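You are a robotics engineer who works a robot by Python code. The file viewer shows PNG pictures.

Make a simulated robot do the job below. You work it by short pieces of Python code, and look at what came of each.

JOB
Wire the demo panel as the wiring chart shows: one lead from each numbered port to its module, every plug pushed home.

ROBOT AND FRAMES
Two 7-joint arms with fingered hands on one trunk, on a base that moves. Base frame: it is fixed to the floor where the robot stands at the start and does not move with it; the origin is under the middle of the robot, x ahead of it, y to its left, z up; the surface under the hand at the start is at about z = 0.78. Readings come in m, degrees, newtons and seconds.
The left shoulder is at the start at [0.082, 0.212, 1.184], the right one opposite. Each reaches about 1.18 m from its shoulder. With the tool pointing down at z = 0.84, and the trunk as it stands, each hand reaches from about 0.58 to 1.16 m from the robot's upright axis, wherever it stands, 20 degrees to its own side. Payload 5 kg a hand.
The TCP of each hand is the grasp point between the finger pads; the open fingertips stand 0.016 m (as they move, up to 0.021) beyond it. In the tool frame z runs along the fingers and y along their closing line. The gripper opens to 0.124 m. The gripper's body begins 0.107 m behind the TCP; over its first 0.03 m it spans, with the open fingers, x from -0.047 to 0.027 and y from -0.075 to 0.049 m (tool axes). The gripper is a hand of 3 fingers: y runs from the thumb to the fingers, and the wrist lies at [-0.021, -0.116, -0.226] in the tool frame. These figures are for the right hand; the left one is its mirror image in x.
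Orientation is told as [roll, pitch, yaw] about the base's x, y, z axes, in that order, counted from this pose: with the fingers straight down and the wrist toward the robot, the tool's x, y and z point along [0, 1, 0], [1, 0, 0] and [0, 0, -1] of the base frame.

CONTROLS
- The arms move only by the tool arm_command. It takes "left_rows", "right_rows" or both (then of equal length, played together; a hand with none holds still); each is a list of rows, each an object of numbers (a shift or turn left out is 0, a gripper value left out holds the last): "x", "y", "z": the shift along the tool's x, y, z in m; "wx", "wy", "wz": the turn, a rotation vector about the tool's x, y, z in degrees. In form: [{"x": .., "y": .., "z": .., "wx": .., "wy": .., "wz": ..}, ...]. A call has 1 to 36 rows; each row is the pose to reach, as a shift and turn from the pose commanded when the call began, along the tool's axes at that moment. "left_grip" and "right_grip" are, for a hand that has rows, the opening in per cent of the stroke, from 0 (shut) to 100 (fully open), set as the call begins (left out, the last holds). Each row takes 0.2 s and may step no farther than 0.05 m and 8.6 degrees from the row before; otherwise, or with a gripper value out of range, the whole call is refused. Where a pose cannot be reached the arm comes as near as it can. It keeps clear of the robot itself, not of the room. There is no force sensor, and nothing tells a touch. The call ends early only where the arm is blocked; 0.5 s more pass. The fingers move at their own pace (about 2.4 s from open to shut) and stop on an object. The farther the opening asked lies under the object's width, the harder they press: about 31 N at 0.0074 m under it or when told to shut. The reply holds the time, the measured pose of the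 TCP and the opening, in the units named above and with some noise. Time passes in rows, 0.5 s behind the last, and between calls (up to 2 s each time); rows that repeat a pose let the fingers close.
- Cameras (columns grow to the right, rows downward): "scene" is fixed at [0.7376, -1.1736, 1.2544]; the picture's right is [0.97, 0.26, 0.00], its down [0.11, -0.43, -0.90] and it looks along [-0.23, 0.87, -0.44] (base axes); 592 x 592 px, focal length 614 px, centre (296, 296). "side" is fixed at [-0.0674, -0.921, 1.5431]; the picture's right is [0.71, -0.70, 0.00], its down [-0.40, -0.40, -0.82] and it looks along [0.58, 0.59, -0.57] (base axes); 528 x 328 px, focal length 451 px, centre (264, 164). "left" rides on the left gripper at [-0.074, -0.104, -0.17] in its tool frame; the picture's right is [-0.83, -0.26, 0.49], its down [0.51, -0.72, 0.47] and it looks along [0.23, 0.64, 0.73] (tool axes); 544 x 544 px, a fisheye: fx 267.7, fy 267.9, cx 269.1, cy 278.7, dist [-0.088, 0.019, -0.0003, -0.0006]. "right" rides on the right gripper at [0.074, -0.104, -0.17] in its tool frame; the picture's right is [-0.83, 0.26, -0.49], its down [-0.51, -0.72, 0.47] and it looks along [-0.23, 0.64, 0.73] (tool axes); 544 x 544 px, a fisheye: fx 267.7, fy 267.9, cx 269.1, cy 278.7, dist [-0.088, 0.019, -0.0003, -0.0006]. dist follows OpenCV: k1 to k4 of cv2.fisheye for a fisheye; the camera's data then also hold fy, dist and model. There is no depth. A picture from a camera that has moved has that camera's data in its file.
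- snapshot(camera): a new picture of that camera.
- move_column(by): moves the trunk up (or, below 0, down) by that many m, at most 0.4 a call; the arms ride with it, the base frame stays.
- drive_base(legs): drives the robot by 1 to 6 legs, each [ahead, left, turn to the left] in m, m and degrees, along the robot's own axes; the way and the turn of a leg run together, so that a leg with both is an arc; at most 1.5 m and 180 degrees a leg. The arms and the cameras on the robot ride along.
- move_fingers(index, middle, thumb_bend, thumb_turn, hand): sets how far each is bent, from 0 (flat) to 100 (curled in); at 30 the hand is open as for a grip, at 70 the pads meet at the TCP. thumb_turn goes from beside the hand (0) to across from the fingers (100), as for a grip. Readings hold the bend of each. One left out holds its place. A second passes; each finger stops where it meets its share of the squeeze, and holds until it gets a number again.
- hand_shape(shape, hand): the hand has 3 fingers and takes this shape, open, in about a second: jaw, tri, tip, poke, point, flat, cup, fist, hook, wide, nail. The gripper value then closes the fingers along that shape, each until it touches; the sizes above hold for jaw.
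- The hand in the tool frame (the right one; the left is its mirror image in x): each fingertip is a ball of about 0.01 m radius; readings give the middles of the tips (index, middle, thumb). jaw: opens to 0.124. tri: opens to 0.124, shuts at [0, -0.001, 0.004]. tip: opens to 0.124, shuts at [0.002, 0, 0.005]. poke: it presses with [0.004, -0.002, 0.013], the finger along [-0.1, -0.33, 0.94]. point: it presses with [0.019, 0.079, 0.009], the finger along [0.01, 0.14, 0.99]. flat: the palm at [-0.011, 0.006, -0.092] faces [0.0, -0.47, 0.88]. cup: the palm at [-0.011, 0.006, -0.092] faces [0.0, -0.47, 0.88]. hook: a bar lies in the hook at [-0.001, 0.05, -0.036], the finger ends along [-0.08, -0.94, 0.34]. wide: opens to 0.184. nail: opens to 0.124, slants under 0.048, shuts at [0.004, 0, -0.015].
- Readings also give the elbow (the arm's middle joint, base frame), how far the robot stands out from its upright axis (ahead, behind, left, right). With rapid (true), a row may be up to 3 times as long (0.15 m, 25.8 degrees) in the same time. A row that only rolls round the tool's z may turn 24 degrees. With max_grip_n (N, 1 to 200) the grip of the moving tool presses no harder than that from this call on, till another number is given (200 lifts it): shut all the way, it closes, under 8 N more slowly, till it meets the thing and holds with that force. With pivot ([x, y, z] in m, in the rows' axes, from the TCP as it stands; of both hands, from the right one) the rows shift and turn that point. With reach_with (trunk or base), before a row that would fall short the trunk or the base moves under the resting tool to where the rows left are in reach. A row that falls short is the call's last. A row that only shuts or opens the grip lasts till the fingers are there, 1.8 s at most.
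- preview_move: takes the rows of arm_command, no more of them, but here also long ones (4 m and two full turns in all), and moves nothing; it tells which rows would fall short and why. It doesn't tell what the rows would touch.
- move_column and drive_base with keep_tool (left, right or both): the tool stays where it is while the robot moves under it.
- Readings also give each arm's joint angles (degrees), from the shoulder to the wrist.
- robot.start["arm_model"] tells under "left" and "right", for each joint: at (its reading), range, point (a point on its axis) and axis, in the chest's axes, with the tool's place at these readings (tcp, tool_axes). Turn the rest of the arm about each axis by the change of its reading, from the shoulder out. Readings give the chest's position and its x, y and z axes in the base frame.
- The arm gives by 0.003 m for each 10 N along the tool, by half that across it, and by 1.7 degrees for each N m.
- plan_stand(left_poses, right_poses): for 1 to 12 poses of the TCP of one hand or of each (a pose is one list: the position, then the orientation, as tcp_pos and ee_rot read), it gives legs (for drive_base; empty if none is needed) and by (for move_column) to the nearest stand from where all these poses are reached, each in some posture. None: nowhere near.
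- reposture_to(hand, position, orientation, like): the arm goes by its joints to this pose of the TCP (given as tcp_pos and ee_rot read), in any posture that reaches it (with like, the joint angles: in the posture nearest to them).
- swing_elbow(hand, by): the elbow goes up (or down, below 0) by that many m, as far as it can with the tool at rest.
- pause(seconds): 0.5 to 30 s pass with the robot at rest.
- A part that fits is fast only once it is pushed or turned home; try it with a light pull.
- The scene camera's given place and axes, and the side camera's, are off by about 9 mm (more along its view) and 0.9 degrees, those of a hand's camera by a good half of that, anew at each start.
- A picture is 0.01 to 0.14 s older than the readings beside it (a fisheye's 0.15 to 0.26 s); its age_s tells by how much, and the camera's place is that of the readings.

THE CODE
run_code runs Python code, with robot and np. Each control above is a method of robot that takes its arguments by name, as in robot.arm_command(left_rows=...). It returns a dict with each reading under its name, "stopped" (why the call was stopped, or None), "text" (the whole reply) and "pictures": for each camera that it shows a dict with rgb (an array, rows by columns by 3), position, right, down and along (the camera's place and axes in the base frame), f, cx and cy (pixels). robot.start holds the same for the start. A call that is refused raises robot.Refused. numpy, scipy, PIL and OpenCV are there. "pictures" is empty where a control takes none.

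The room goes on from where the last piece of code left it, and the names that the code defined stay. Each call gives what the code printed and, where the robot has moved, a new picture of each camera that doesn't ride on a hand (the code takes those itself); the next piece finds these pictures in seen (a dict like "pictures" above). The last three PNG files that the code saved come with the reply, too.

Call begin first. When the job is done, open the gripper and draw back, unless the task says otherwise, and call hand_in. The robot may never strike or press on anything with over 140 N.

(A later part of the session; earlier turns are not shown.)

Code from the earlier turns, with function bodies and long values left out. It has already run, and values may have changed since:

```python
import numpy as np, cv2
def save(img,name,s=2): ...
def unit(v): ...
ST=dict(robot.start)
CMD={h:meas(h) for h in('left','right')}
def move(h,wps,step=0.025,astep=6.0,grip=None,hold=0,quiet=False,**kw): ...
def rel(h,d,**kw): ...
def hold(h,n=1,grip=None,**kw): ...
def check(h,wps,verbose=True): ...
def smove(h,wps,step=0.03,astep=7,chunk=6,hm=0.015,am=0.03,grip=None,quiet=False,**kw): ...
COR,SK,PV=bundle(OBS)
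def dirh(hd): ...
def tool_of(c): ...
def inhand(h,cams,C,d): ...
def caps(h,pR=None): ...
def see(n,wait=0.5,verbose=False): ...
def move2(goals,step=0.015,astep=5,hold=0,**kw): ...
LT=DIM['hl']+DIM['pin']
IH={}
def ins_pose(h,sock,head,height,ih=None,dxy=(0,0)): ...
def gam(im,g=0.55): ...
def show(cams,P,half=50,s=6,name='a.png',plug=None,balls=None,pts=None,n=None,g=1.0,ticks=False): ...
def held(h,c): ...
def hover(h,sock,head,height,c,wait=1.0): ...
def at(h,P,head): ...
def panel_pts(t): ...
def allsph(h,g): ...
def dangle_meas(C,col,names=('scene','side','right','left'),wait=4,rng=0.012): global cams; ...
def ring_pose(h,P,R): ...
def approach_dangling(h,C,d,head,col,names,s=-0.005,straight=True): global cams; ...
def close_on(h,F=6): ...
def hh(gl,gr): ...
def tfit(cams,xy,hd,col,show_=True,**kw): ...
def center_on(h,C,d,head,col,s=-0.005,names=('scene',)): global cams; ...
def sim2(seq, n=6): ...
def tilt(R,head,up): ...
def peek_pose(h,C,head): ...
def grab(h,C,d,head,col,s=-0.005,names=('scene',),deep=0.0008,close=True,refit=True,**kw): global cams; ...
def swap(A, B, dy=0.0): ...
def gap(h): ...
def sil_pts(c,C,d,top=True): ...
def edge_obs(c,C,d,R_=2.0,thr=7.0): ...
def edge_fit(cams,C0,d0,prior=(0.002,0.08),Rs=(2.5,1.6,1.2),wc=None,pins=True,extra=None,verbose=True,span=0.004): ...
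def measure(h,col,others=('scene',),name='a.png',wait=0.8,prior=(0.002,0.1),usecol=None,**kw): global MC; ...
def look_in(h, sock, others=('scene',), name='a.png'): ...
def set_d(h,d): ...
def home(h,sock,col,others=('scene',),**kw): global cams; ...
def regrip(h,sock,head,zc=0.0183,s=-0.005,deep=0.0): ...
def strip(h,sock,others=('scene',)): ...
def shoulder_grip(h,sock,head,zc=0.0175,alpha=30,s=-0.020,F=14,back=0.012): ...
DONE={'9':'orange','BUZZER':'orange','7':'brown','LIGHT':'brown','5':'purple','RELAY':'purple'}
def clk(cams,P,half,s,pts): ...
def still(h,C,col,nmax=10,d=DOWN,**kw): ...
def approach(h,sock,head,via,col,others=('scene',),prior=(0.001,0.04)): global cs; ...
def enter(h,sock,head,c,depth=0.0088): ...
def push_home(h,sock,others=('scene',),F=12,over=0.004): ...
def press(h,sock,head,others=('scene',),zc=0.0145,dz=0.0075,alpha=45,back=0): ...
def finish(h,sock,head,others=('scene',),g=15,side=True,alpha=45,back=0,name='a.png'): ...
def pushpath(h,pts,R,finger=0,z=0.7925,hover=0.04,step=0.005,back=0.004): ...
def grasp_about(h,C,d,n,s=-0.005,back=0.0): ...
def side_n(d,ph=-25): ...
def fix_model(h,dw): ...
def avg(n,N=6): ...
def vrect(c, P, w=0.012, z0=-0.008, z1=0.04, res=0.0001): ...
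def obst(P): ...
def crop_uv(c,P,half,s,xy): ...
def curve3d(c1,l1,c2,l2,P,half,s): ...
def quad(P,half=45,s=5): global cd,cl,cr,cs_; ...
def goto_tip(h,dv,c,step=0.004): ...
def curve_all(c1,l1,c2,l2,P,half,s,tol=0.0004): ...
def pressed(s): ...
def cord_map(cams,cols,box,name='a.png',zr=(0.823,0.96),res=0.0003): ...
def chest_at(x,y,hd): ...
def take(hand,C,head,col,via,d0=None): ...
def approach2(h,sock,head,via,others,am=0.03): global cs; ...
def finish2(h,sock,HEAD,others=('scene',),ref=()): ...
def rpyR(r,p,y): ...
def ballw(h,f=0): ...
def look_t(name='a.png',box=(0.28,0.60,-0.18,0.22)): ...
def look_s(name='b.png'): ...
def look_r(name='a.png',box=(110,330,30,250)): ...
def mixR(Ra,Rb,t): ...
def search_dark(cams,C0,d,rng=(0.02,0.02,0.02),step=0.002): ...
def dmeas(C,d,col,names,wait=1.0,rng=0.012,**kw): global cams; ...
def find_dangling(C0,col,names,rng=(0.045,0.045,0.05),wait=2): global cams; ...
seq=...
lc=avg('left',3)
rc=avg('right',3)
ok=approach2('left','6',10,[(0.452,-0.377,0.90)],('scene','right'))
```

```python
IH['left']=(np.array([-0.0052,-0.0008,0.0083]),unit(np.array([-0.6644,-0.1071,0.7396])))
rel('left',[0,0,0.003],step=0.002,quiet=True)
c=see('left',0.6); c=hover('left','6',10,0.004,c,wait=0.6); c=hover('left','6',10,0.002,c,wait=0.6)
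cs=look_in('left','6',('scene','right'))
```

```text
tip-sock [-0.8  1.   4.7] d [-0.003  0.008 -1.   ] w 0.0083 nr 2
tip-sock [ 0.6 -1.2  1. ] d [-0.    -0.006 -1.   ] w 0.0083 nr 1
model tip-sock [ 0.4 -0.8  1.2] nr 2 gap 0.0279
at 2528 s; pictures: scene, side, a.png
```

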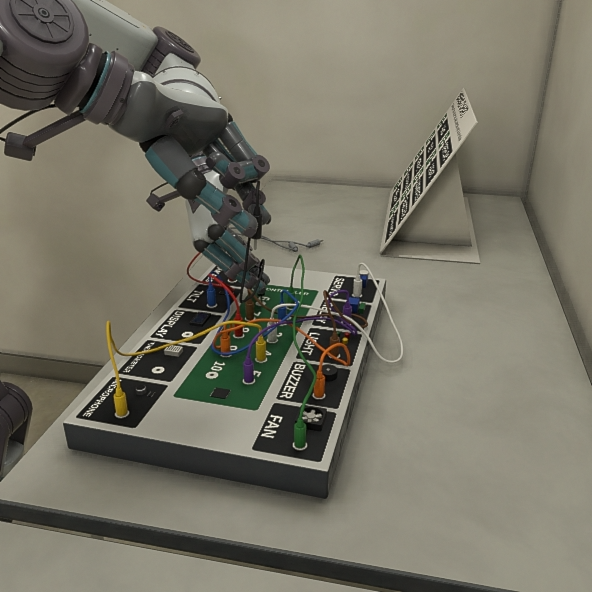

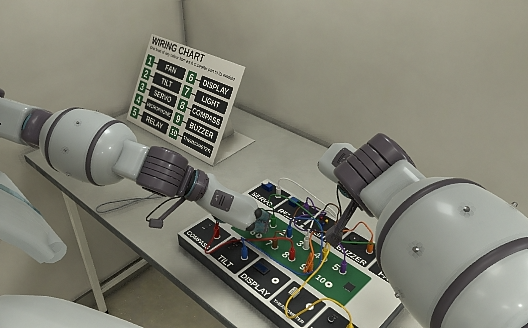

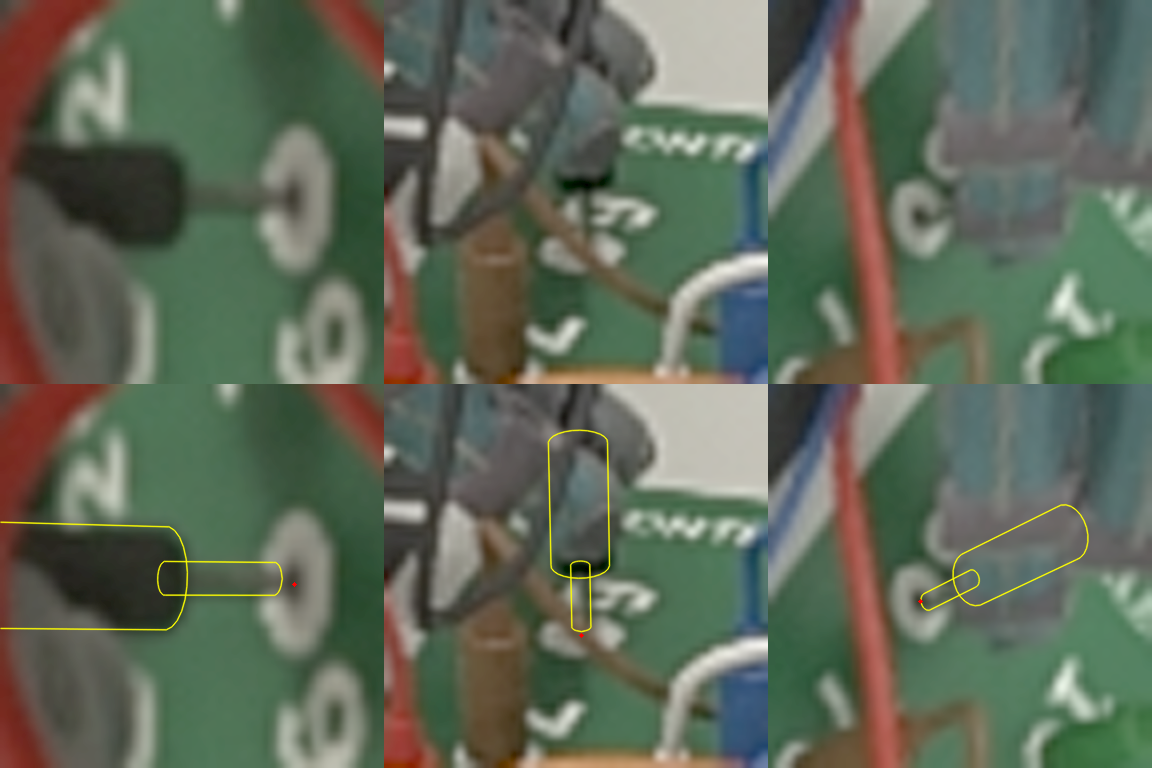

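```python
rel('left',[-0.0006,0.0003,0],step=0.001,quiet=True)
c=see('left',0.5)
C_,d_=held('left',c); e=C_+d_*LT-SK['6']; print((e*1000).round(1))
rel('left',[0,-e[1]*0.5,-(e[2]+0.0088)],step=0.0015,hold=1,quiet=True)
cs=look_in('left','6',('scene','right'))
```

```text
[-0.1  0.2  1. ]
model tip-sock [-0.1  0.  -6.3] nr 1 gap 0.0266
at 2532 s; pictures: scene, side, a.png
```

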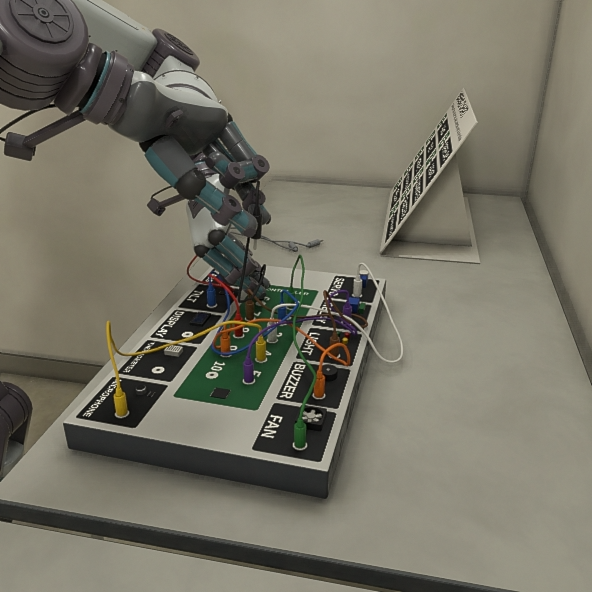

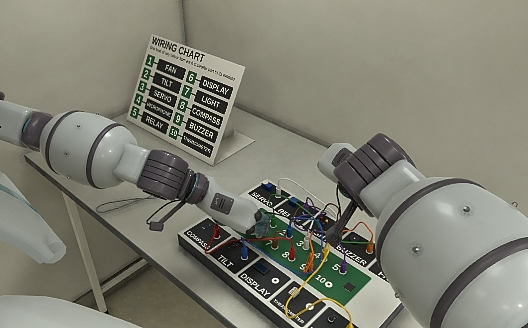

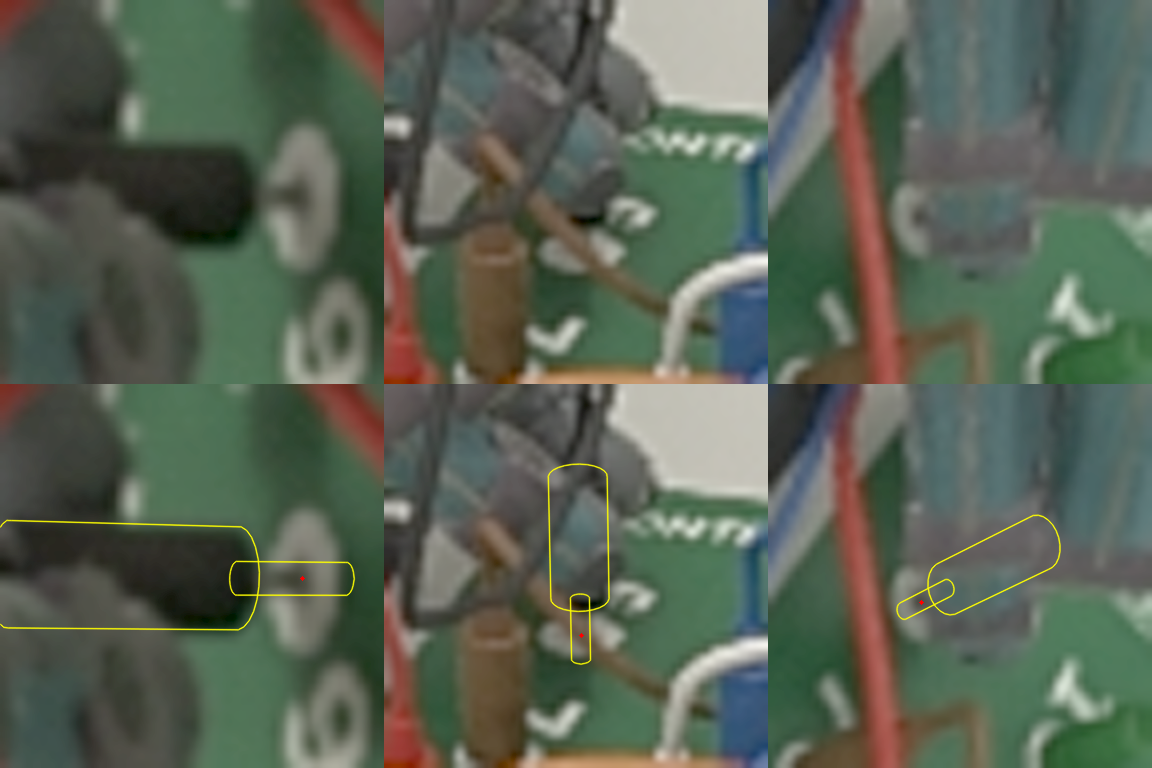

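```python
finish2('left','6',10,('scene',),('1','7'))
```

```text
model tip [  1.1  -0.7 -14.6] cmd-meas z -2.5 [-0.0021  0.0194  0.0053 -0.0002 -0.0213  0.0029]
shoulder err [-0.1 -0.4  0.7] 1
gap 0.0199
model tip [ -0.2  -0.2 -11.6] cmd-meas z -2.0 [-0.0026  0.0089  0.0056 -0.0001 -0.011   0.004 ]
  pushed 6.0 lag 5.0
model tip [ -0.5  -0.9 -13.7] cmd-meas z -5.9 [-0.0026  0.0089  0.0056 -0.0001 -0.011   0.004 ]
model tip [  1.3  -1.5 -12.2] cmd-meas z -1.3 [-0.002   0.0192  0.0049  0.0004 -0.0198  0.0027]
model tip [  1.2  -1.5 -12.3] cmd-meas z -1.3 [-0.002   0.0192  0.0049  0.0004 -0.0198  0.0027]
shoulder err [ 0.7 -0.7 -0.1] 1
gap 0.0179
model tip [ -1.    0.4 -10.8] cmd-meas z -2.5 [-0.0031  0.009   0.0062  0.0004 -0.0089  0.0037]
  pushed 6.0 lag 5.5
model tip [ -0.9  -1.2 -12.7] cmd-meas z -6.5 [-0.003   0.0096  0.0058  0.0004 -0.0089  0.0037]
model tip [ -1.5   0.3 -10.8] cmd-meas z -2.0 [-0.0018  0.0189  0.005   0.0004 -0.0197  0.0035]
at 2560 s; pictures: scene, side, b.png, c.png, a.png
```

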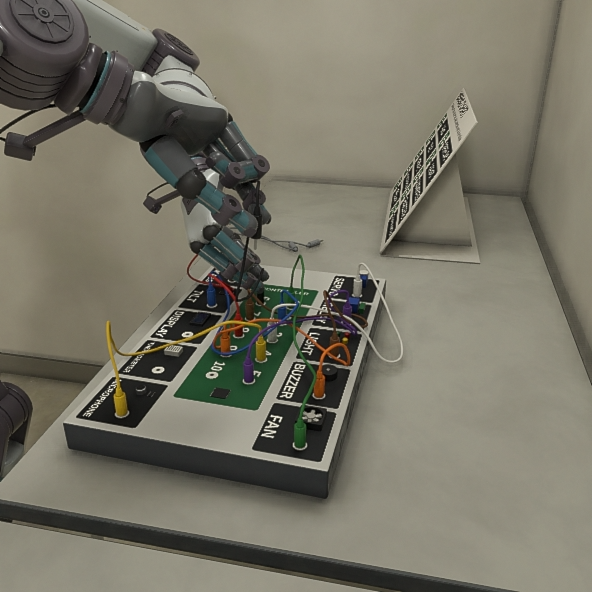

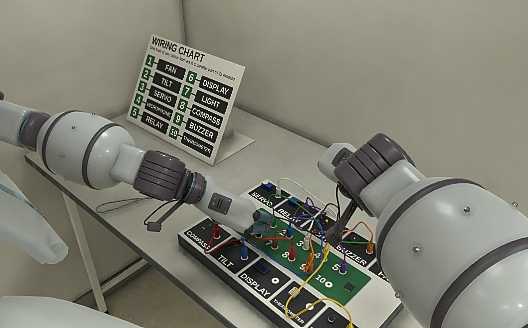

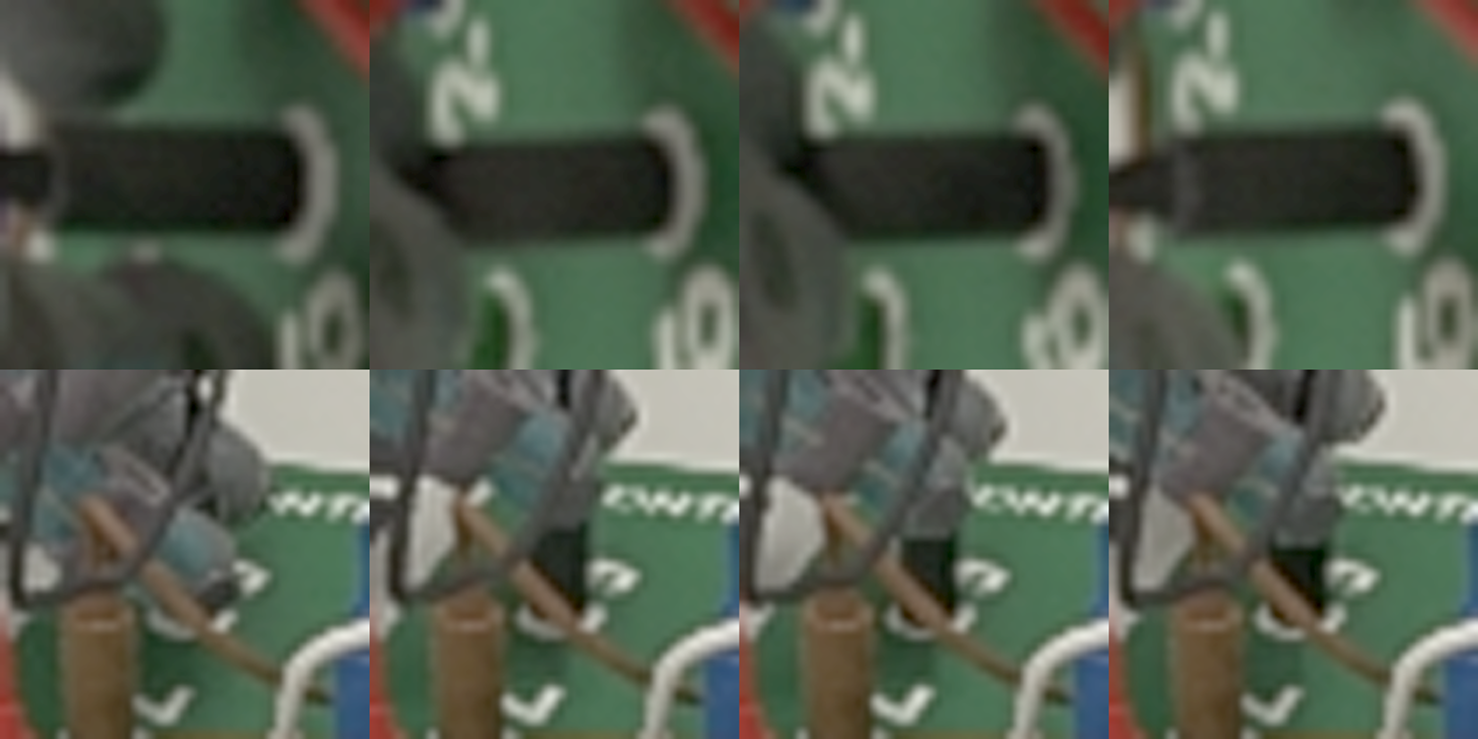

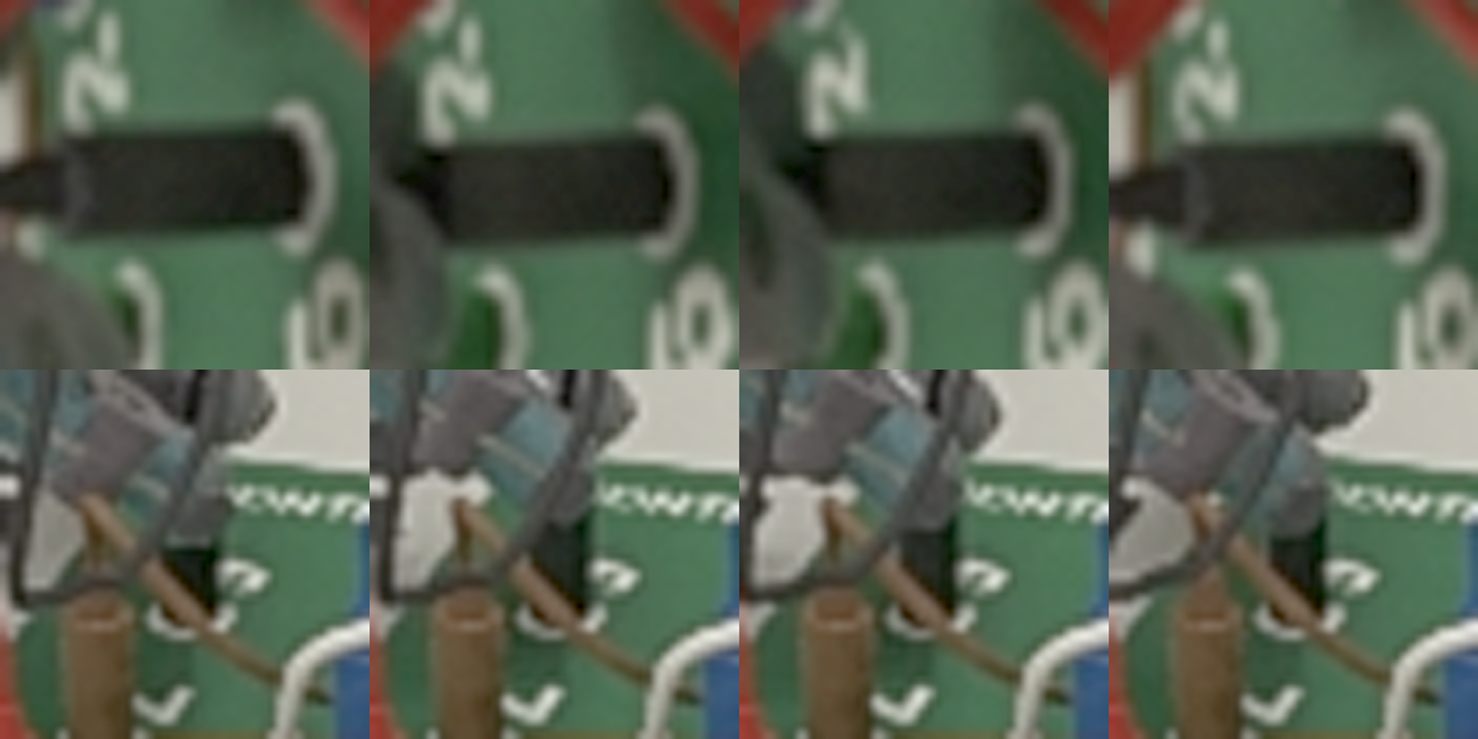

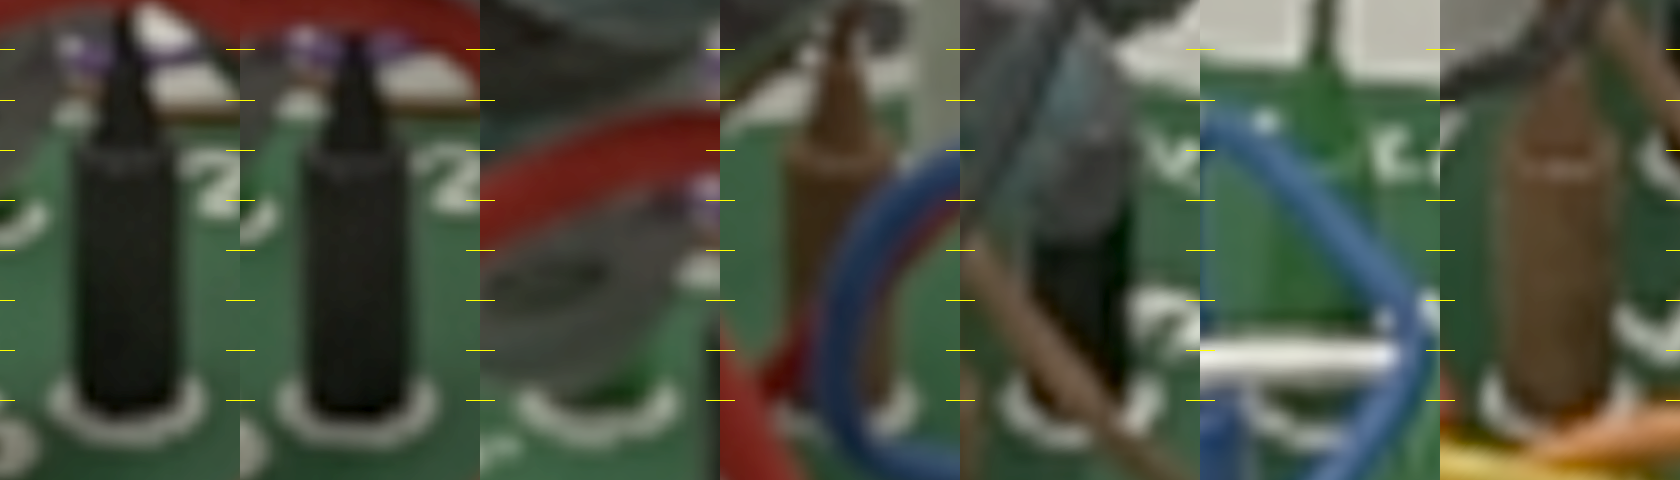

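```python
print(DONE)
h='left'
rel(h,-dirh(10)*0.05+[0,0,0.03],step=0.005,quiet=True)
lc=avg('left',3); rc=avg('right',3); sd=avg('side',3)
show([lc,rc,sd],SK['6']+[-0.03,0,0.05],half=70,s=3.5,name='a.png',g=0.7)
```

```text
{'9': 'orange', 'BUZZER': 'orange', '7': 'brown', 'LIGHT': 'brown', '5': 'purple', 'RELAY': 'purple', '3': 'white', 'SERVO': 'white', 'FAN': 'green', '1': 'green', '2': 'blue', 'TILT': 'blue', '4': 'yellow', 'MICROPHONE': 'yellow', '8': 'red', 'COMPASS': 'red'}
at 2563 s; pictures: scene, side, a.png
```

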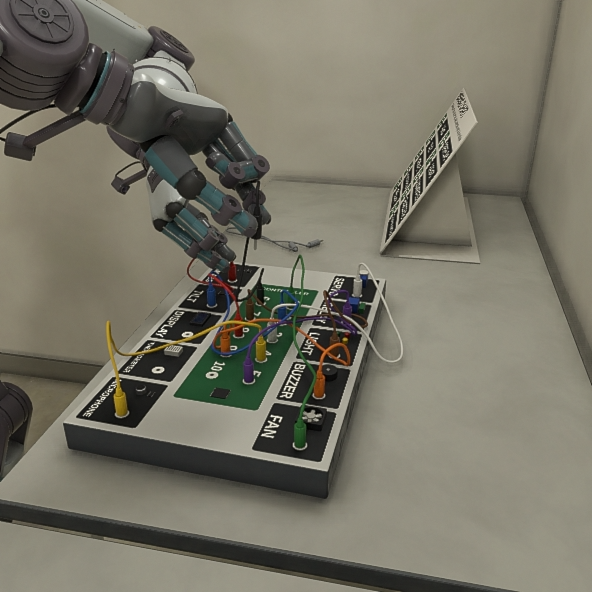

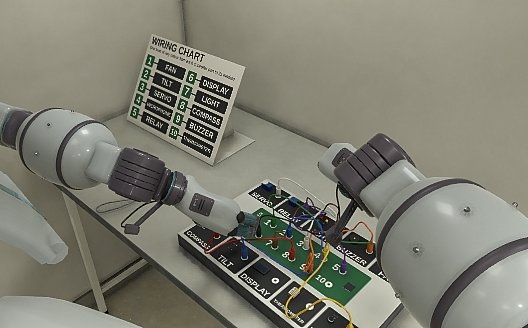

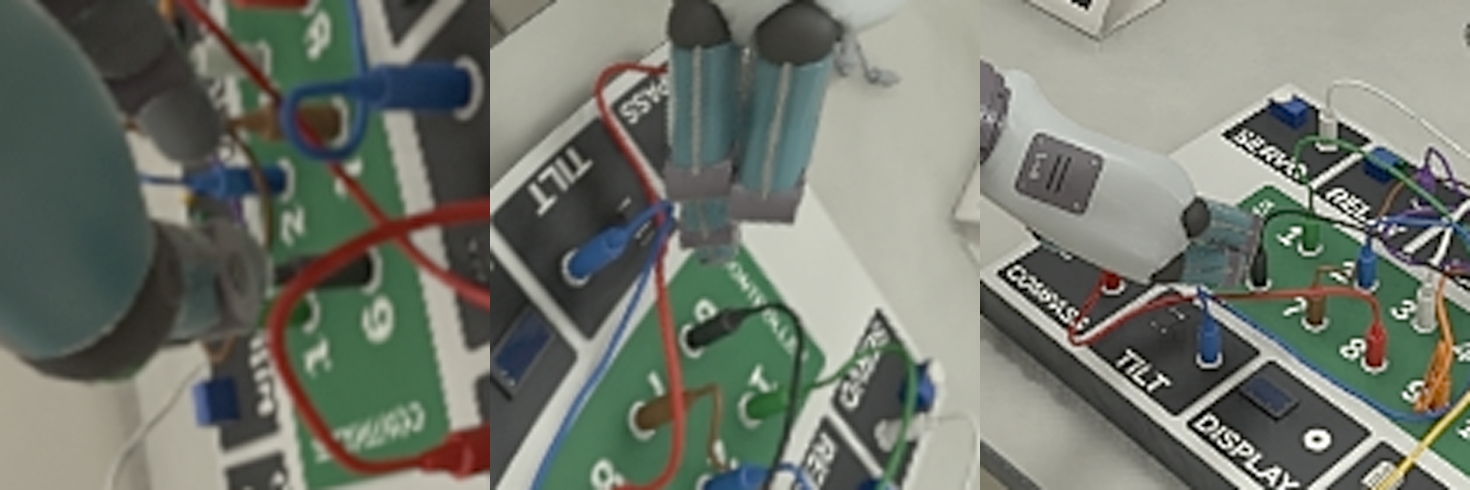

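```python
DONE['6']='black'
print(SK['RELAY'],SK['SERVO'],SK['LIGHT'])
rel('left',[-0.01,0,0.09],step=0.012,quiet=True)
g=at('left',(0.56,-0.25,0.96),-15)
w=[at('left',(0.45,-0.28,1.02),0),at('left',(0.54,-0.25,1.02),-15),g]
print(check('left',w,verbose=False))
smove('left',w[:2],step=0.02)
hold('left',2)
lc=avg('left',6); rc=avg('right',6); sd=avg('side',6); sc=avg('scene',6)
S3=('RELAY','SERVO','LIGHT','6')
save(np.vstack([np.hstack([vrect(c,SK[s]) for c in cc for s in S3]) for cc in ((lc,rc),(sd,sc))]),'a.png',0.9) if False else None
im=np.vstack([np.hstack([vrect(c,SK[s]) for c in cc for s in S3]) for cc in ((lc,rc),(sd,sc))])
save(im,'a.png',1)
save(gam(lc['rgb'],0.7),'b.png',2)
```

```text
[ 0.5905 -0.4039  0.8231] [ 0.5888 -0.3131  0.8231] [ 0.5921 -0.4946  0.8231]
{'hand': (0.164, 'panel'), 'arm': (0.167, 'lwall'), 'aa': 0.125, 'ok': True, 'q': array([  83.,   66.,  -76.,  104.,  118.,  -33., -102.])}
left p [ 0.5357 -0.2516  1.0733] rpy [44.6, -5.4, -103.2] w 0.0208 q [84.2, 68.5, -72.0, 109.5, 114.0, -36.3, -94.1] elb [0.0677, 0.1682, 1.2536]
   arm (0.19, 'lwall') hand (0.233, 'chart') aa 0.2
at 2569 s; pictures: scene, side, a.png, b.png
```

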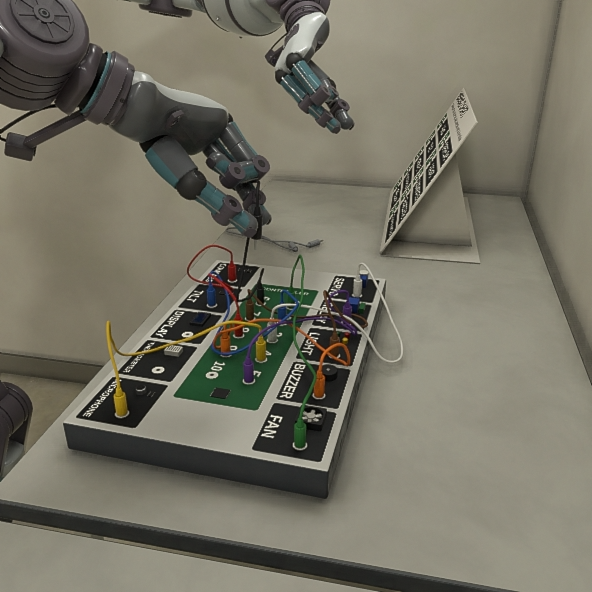

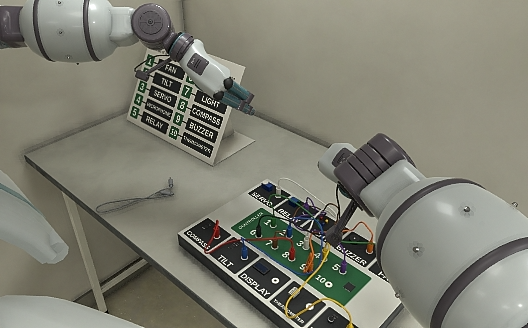

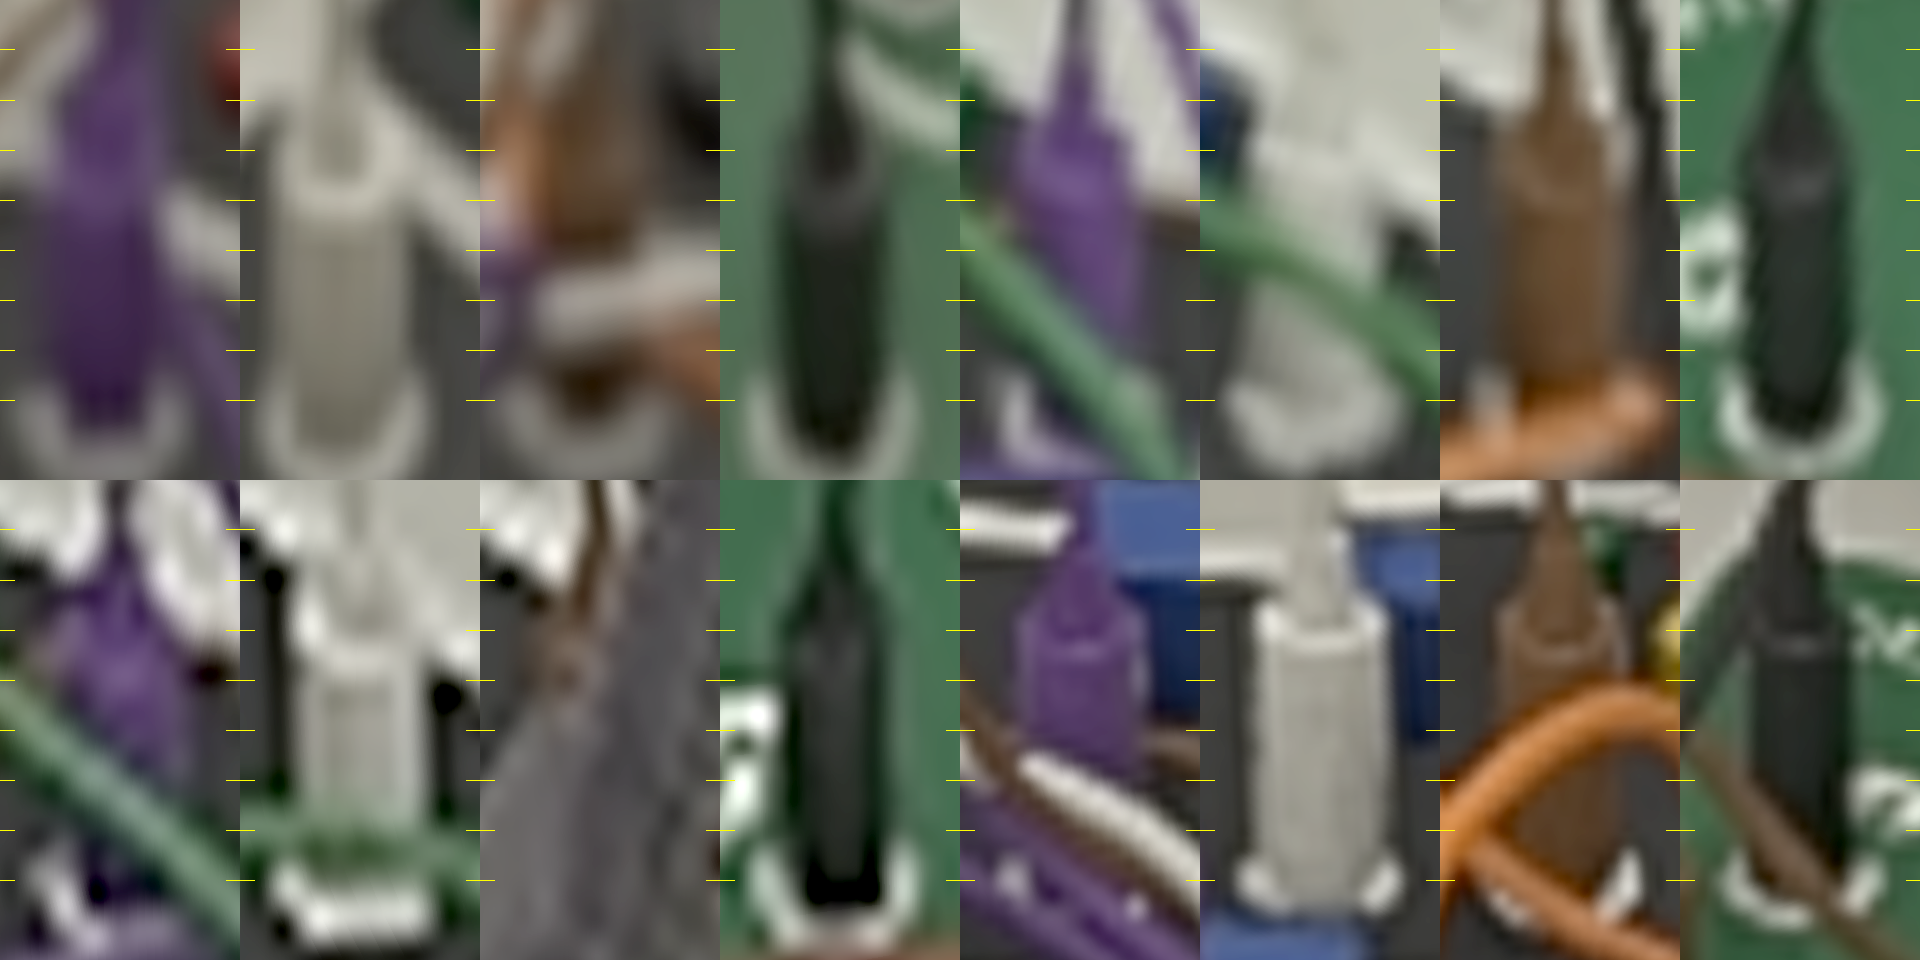

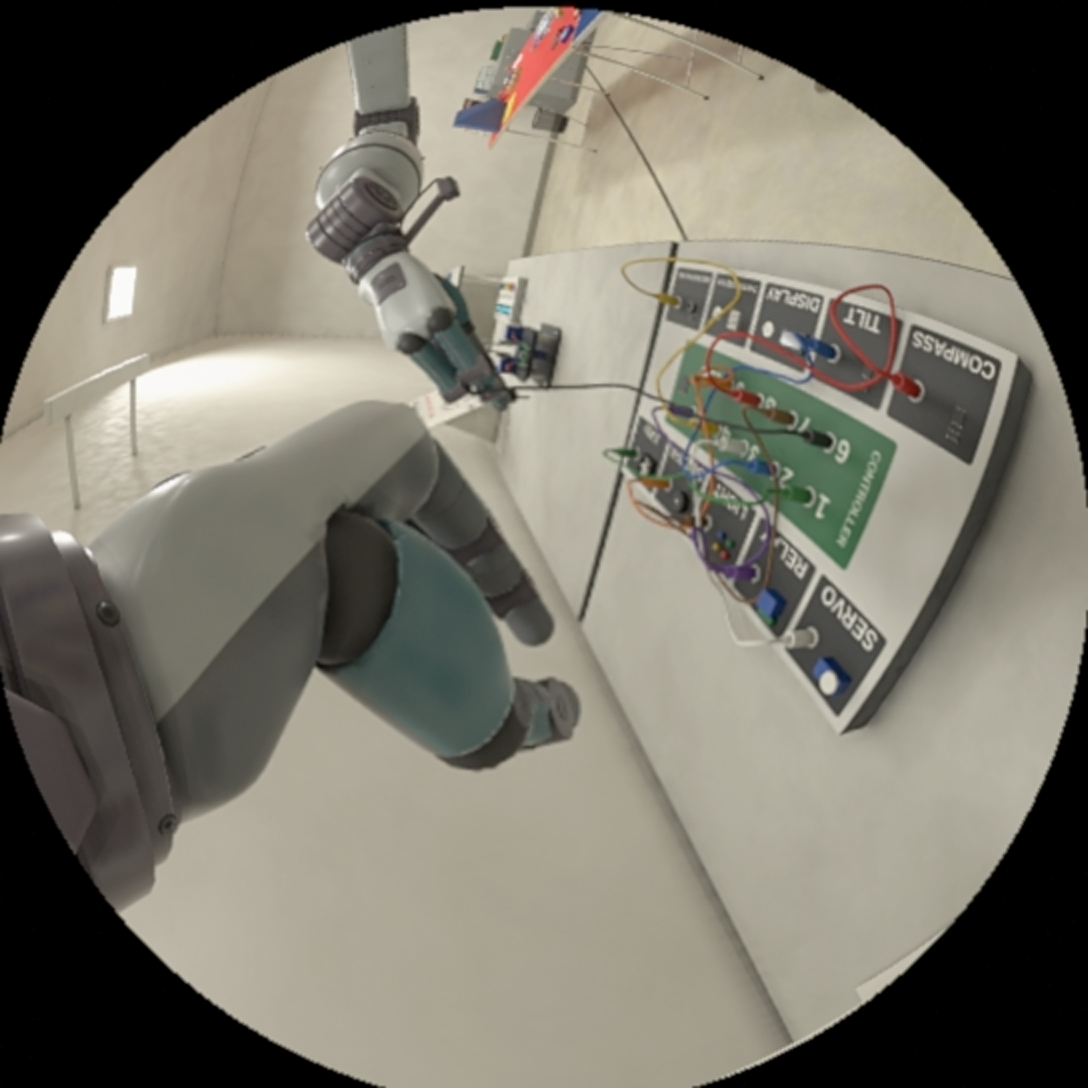

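```python
measure('right','black',('scene','left'),name='b.png')
seq=[{'left':at('left',(0.50,-0.22,1.02),0),'right':at('right',(0.60,-0.50,1.03),-10)},
     {'left':at('left',(0.48,-0.20,1.02),10),'right':at('right',(0.62,-0.43,1.0),-10)},
     {'left':at('left',(0.46,-0.22,1.0),10),'right':at('right',(0.50,-0.45,0.96),-10)},
     {'left':at('left',(0.46,-0.27,0.98),0),'right':at('right',(0.40,-0.49,0.94),-10)},
     {'left':at('left',(0.46,-0.27,0.98),0),'right':ins_pose('right','DISPLAY',-10,0.0)}]
r=sim2(seq)
```

```text
edges [('ri', 16, 5), ('sc', 3, 2), ('le', 6, 2)] pins [('sc', np.float64(1.1)), ('sc', np.float64(0.5)), ('sc', np.float64(-0.0))] moved [-1.  -1.4  0.7] tip [ 1.9 -0.3  0.9]
IH (array([ 0.0047, -0.003 ,  0.0062]), array([ 0.591 , -0.0424,  0.8056])) tip change mm [-2.   0.2  0.6] nr [2, None, None] d [ 0.106  0.045 -0.993] gap 0.0282
{'aa': 0.159, 'env': (0.11, 'mini'), 'ok': True, 'jm': 23, 'dmax': 0.332, 'qL': array([ 86.,  76., -78., 121.,  86., -26., -60.]), 'qR': array([ 97.,  41., -85., 107.,  55., -44., -13.])}
{'aa': 0.133, 'env': (0.152, 'mini'), 'ok': True, 'jm': 17, 'dmax': 0.292, 'qL': array([ 84.,  79., -77., 127.,  61., -27., -32.]), 'qR': array([ 95.,  33., -86., 101.,  49., -45., -10.])}
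{'aa': 0.083, 'env': (0.119, 'mini'), 'ok': True, 'jm': 14, 'dmax': 0.264, 'qL': array([ 81.,  79., -76., 130.,  51., -27., -23.]), 'qR': array([ 88.,  40., -86., 118.,  35., -51.,   2.])}
{'aa': 0.077, 'env': (0.082, 'mini'), 'ok': True, 'jm': 12, 'dmax': 0.234, 'qL': array([ 83.,  75., -81., 127.,  63., -24., -40.]), 'qR': array([ 82.,  48., -86., 132.,  26., -55.,   7.])}
{'aa': 0.096, 'env': (0.027, 'panel'), 'ok': True, 'jm': 12, 'dmax': 0.294, 'qL': array([ 83.,  75., -81., 127.,  63., -24., -40.]), 'qR': array([ 71.,  48., -90., 126.,  12., -48.,  10.])}
at 2570 s; pictures: scene, side, b.png
```

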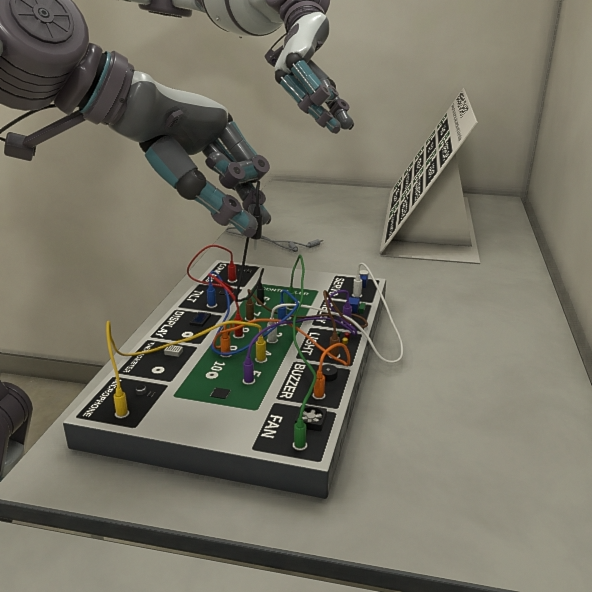

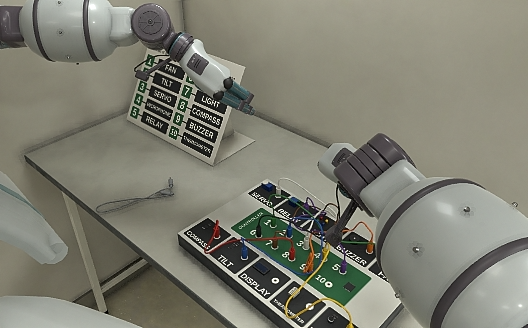

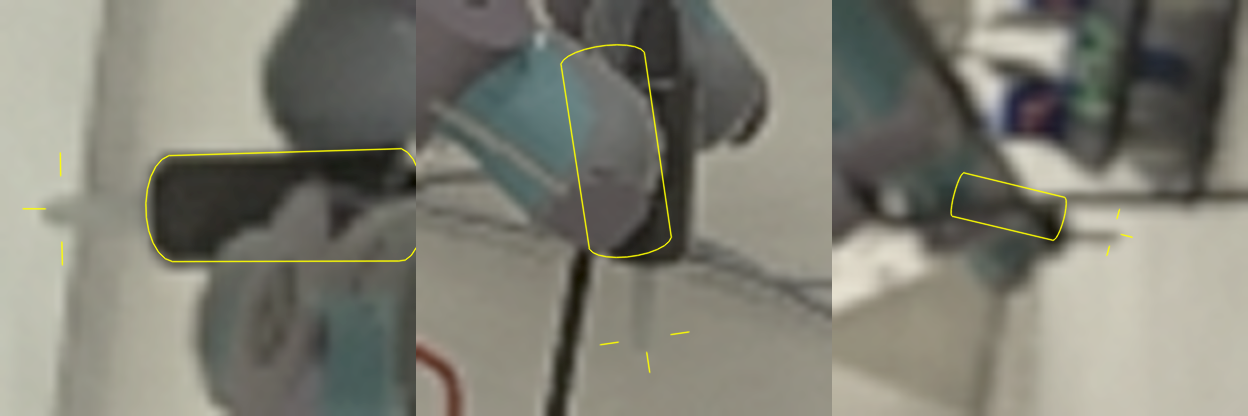

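```python
IH['right']=(np.array([0.0047,-0.0016,0.0074]),unit(np.array([0.6655,-0.1069,0.7387])))
seq=[{'left':at('left',(0.50,-0.22,1.02),0),'right':at('right',(0.60,-0.50,1.03),-10)},
     {'left':at('left',(0.48,-0.20,1.02),10),'right':at('right',(0.58,-0.43,1.0),-10)}]
r=sim2(seq)
for s in seq: move2(s,step=0.012)
hold('right',3)
MC=[avg('right',4),avg('scene',4),avg('left',4),avg('side',4)]
for c,n in zip(MC,('right','scene','left','side')):
    c['occ']=np.vstack([caps(h_,tool_of(c) if h_==n else None) for h_ in CMD])
Cm,dm=held('right',MC[0]); pc,Rc=tool_of(MC[0]); tp=[pc+Rc@np.array(t) for t in ST['right_fingertips']]
Pm=Cm+dm*0.008
show(MC,Pm,28,8,'a.png',plug=(Cm,dm),g=0.7,ticks=True,n=4,pts=[tp[0],tp[2]])
print(gap('right'),[c.get('nr') for c in MC])
```

```text
{'aa': 0.158, 'env': (0.105, 'mini'), 'ok': True, 'jm': 23, 'dmax': 0.332, 'qL': array([ 86.,  76., -78., 121.,  86., -26., -60.]), 'qR': array([ 93.,  43., -83., 110.,  43., -41.,  -8.])}
{'aa': 0.105, 'env': (0.126, 'mini'), 'ok': True, 'jm': 17, 'dmax': 0.29, 'qL': array([ 84.,  79., -77., 127.,  61., -27., -32.]), 'qR': array([ 89.,  36., -82., 110.,  34., -46.,  -2.])}
0.0282 [None, None, 1, None]
at 2575 s; pictures: scene, side, a.png
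```

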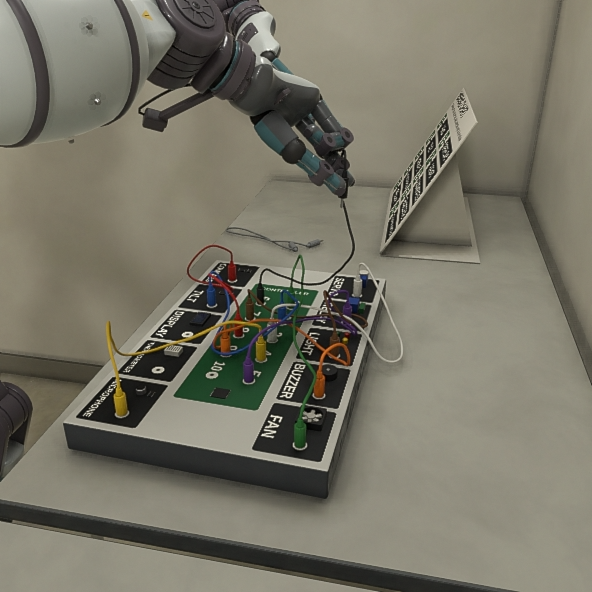

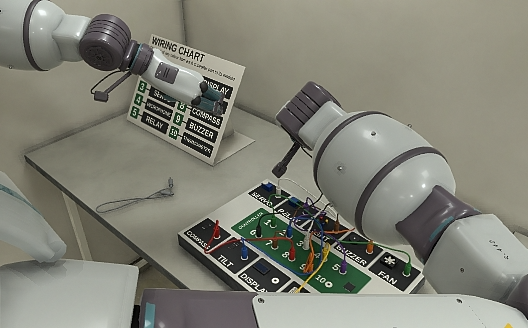

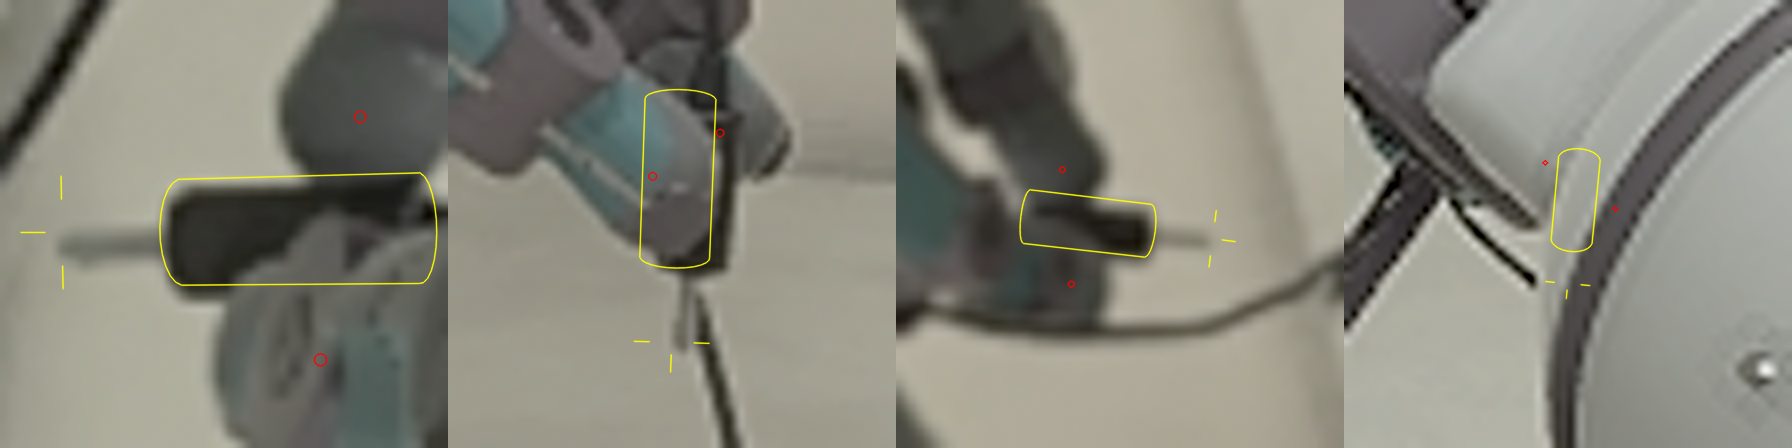

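```python
seq=[{'left':at('left',(0.46,-0.22,1.0),10),'right':at('right',(0.50,-0.45,0.96),-10)},
     {'left':at('left',(0.46,-0.27,0.98),0),'right':at('right',(0.41,-0.49,0.945),-10)}]
r=sim2(seq)
for s in seq: move2(s,step=0.01)
hold('right',3)
MC=[avg('right',4),avg('scene',4),avg('left',4)]
for c,n in zip(MC,('right','scene','left')):
    c['occ']=np.vstack([caps(h_,tool_of(c) if h_==n else None) for h_ in CMD])
Cm,dm=held('right',MC[0]); pc,Rc=tool_of(MC[0]); tp=[pc+Rc@np.array(t) for t in ST['right_fingertips']]
Pm=Cm+dm*0.008
show(MC,Pm,28,9,'a.png',plug=(Cm,dm),g=0.7,ticks=True,n=3,pts=[tp[0],tp[2]])
print(gap('right'),[c.get('nr') for c in MC])
```

```text
{'aa': 0.085, 'env': (0.1, 'mini'), 'ok': True, 'jm': 14, 'dmax': 0.25, 'qL': array([ 81.,  79., -77., 130.,  51., -27., -23.]), 'qR': array([ 83.,  41., -83., 121.,  24., -50.,   4.])}
{'aa': 0.081, 'env': (0.078, 'mini'), 'ok': True, 'jm': 11, 'dmax': 0.236, 'qL': array([ 84.,  75., -81., 127.,  63., -24., -39.]), 'qR': array([ 77.,  49., -83., 133.,  17., -53.,   8.])}
0.0282 [3, None, 1]
at 2581 s; pictures: scene, side, a.png
```

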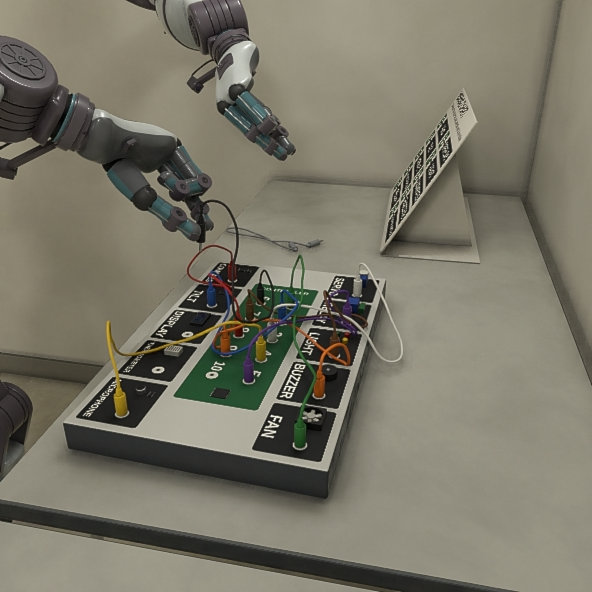

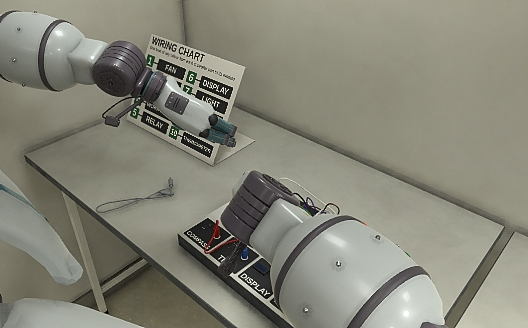

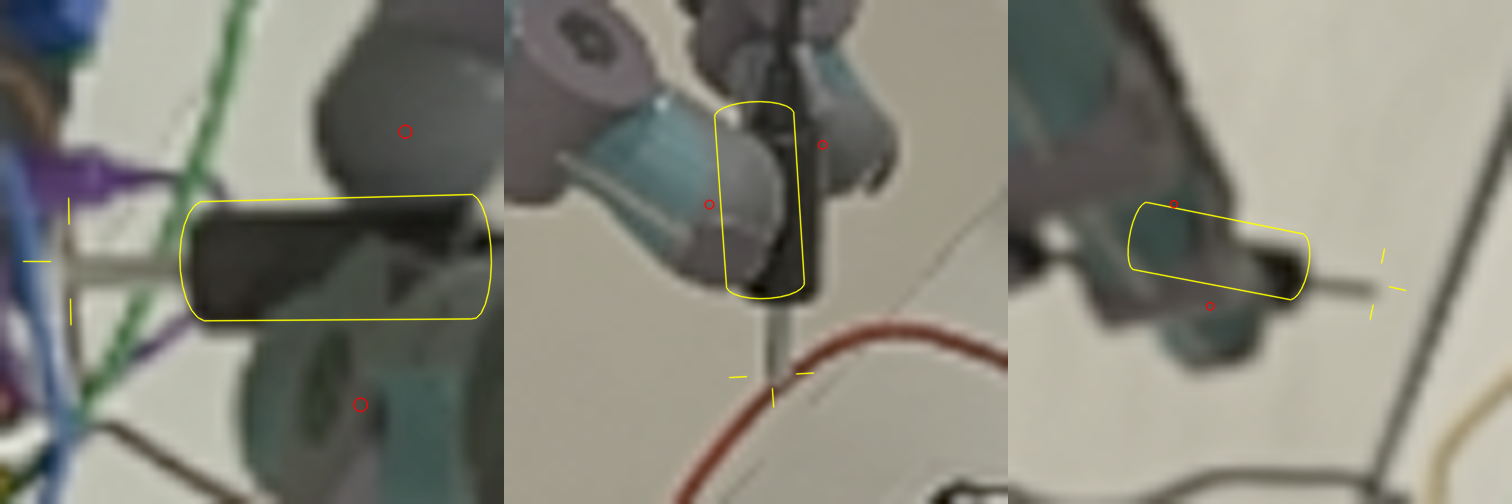

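```python
T=clk(MC,Pm,28,9,[(0,72,270),(1,777-504,383),(2,1374-1008,291)])
Bt=clk(MC,Pm,28,9,[(0,203,271),(1,779-504,291),(2,1294-1008,283)])
d0=unit(T-Bt); print(d0,dm)
d0=unit(np.array([-0.06,0,-1.]))
C1,d1=edge_fit(MC,T-d0*LT,d0,prior=(0.002,0.1),wc={'left':0.5})
print(C1,d1,inhand('right',MC,C1,d1))
show(MC,Pm,28,9,'a.png',plug=(C1,d1),g=0.7,ticks=True,n=3)
```

```text
tri [ 0.4109 -0.4911  0.947 ] miss mm [0.3, 0.4, 0.3]
tri [ 0.412  -0.4907  0.9605] miss mm [0.3, 0.4, 0.5]
[-0.0823 -0.0347 -0.996 ] [-0.0041  0.0041 -1.    ]
edges [('ri', 10, 4), ('sc', 15, 6), ('le', 7, 4)] pins [('ri', np.float64(-0.2)), ('ri', np.float64(0.1)), ('sc', np.float64(-0.6)), ('sc', np.float64(-0.9)), ('le', np.float64(-0.2)), ('le', np.float64(-0.1)), ('le', np.float64(-0.0))] moved [ 0.1  0.9 -0.4] tip [ 0.2  0.2 -0.4]
[ 0.4126 -0.4903  0.9732] [-0.0562 -0.0248 -0.9981] (array([ 0.0032, -0.0007,  0.0101]), array([ 0.6948, -0.1458,  0.7043]))
at 2581 s; pictures: a.png
```

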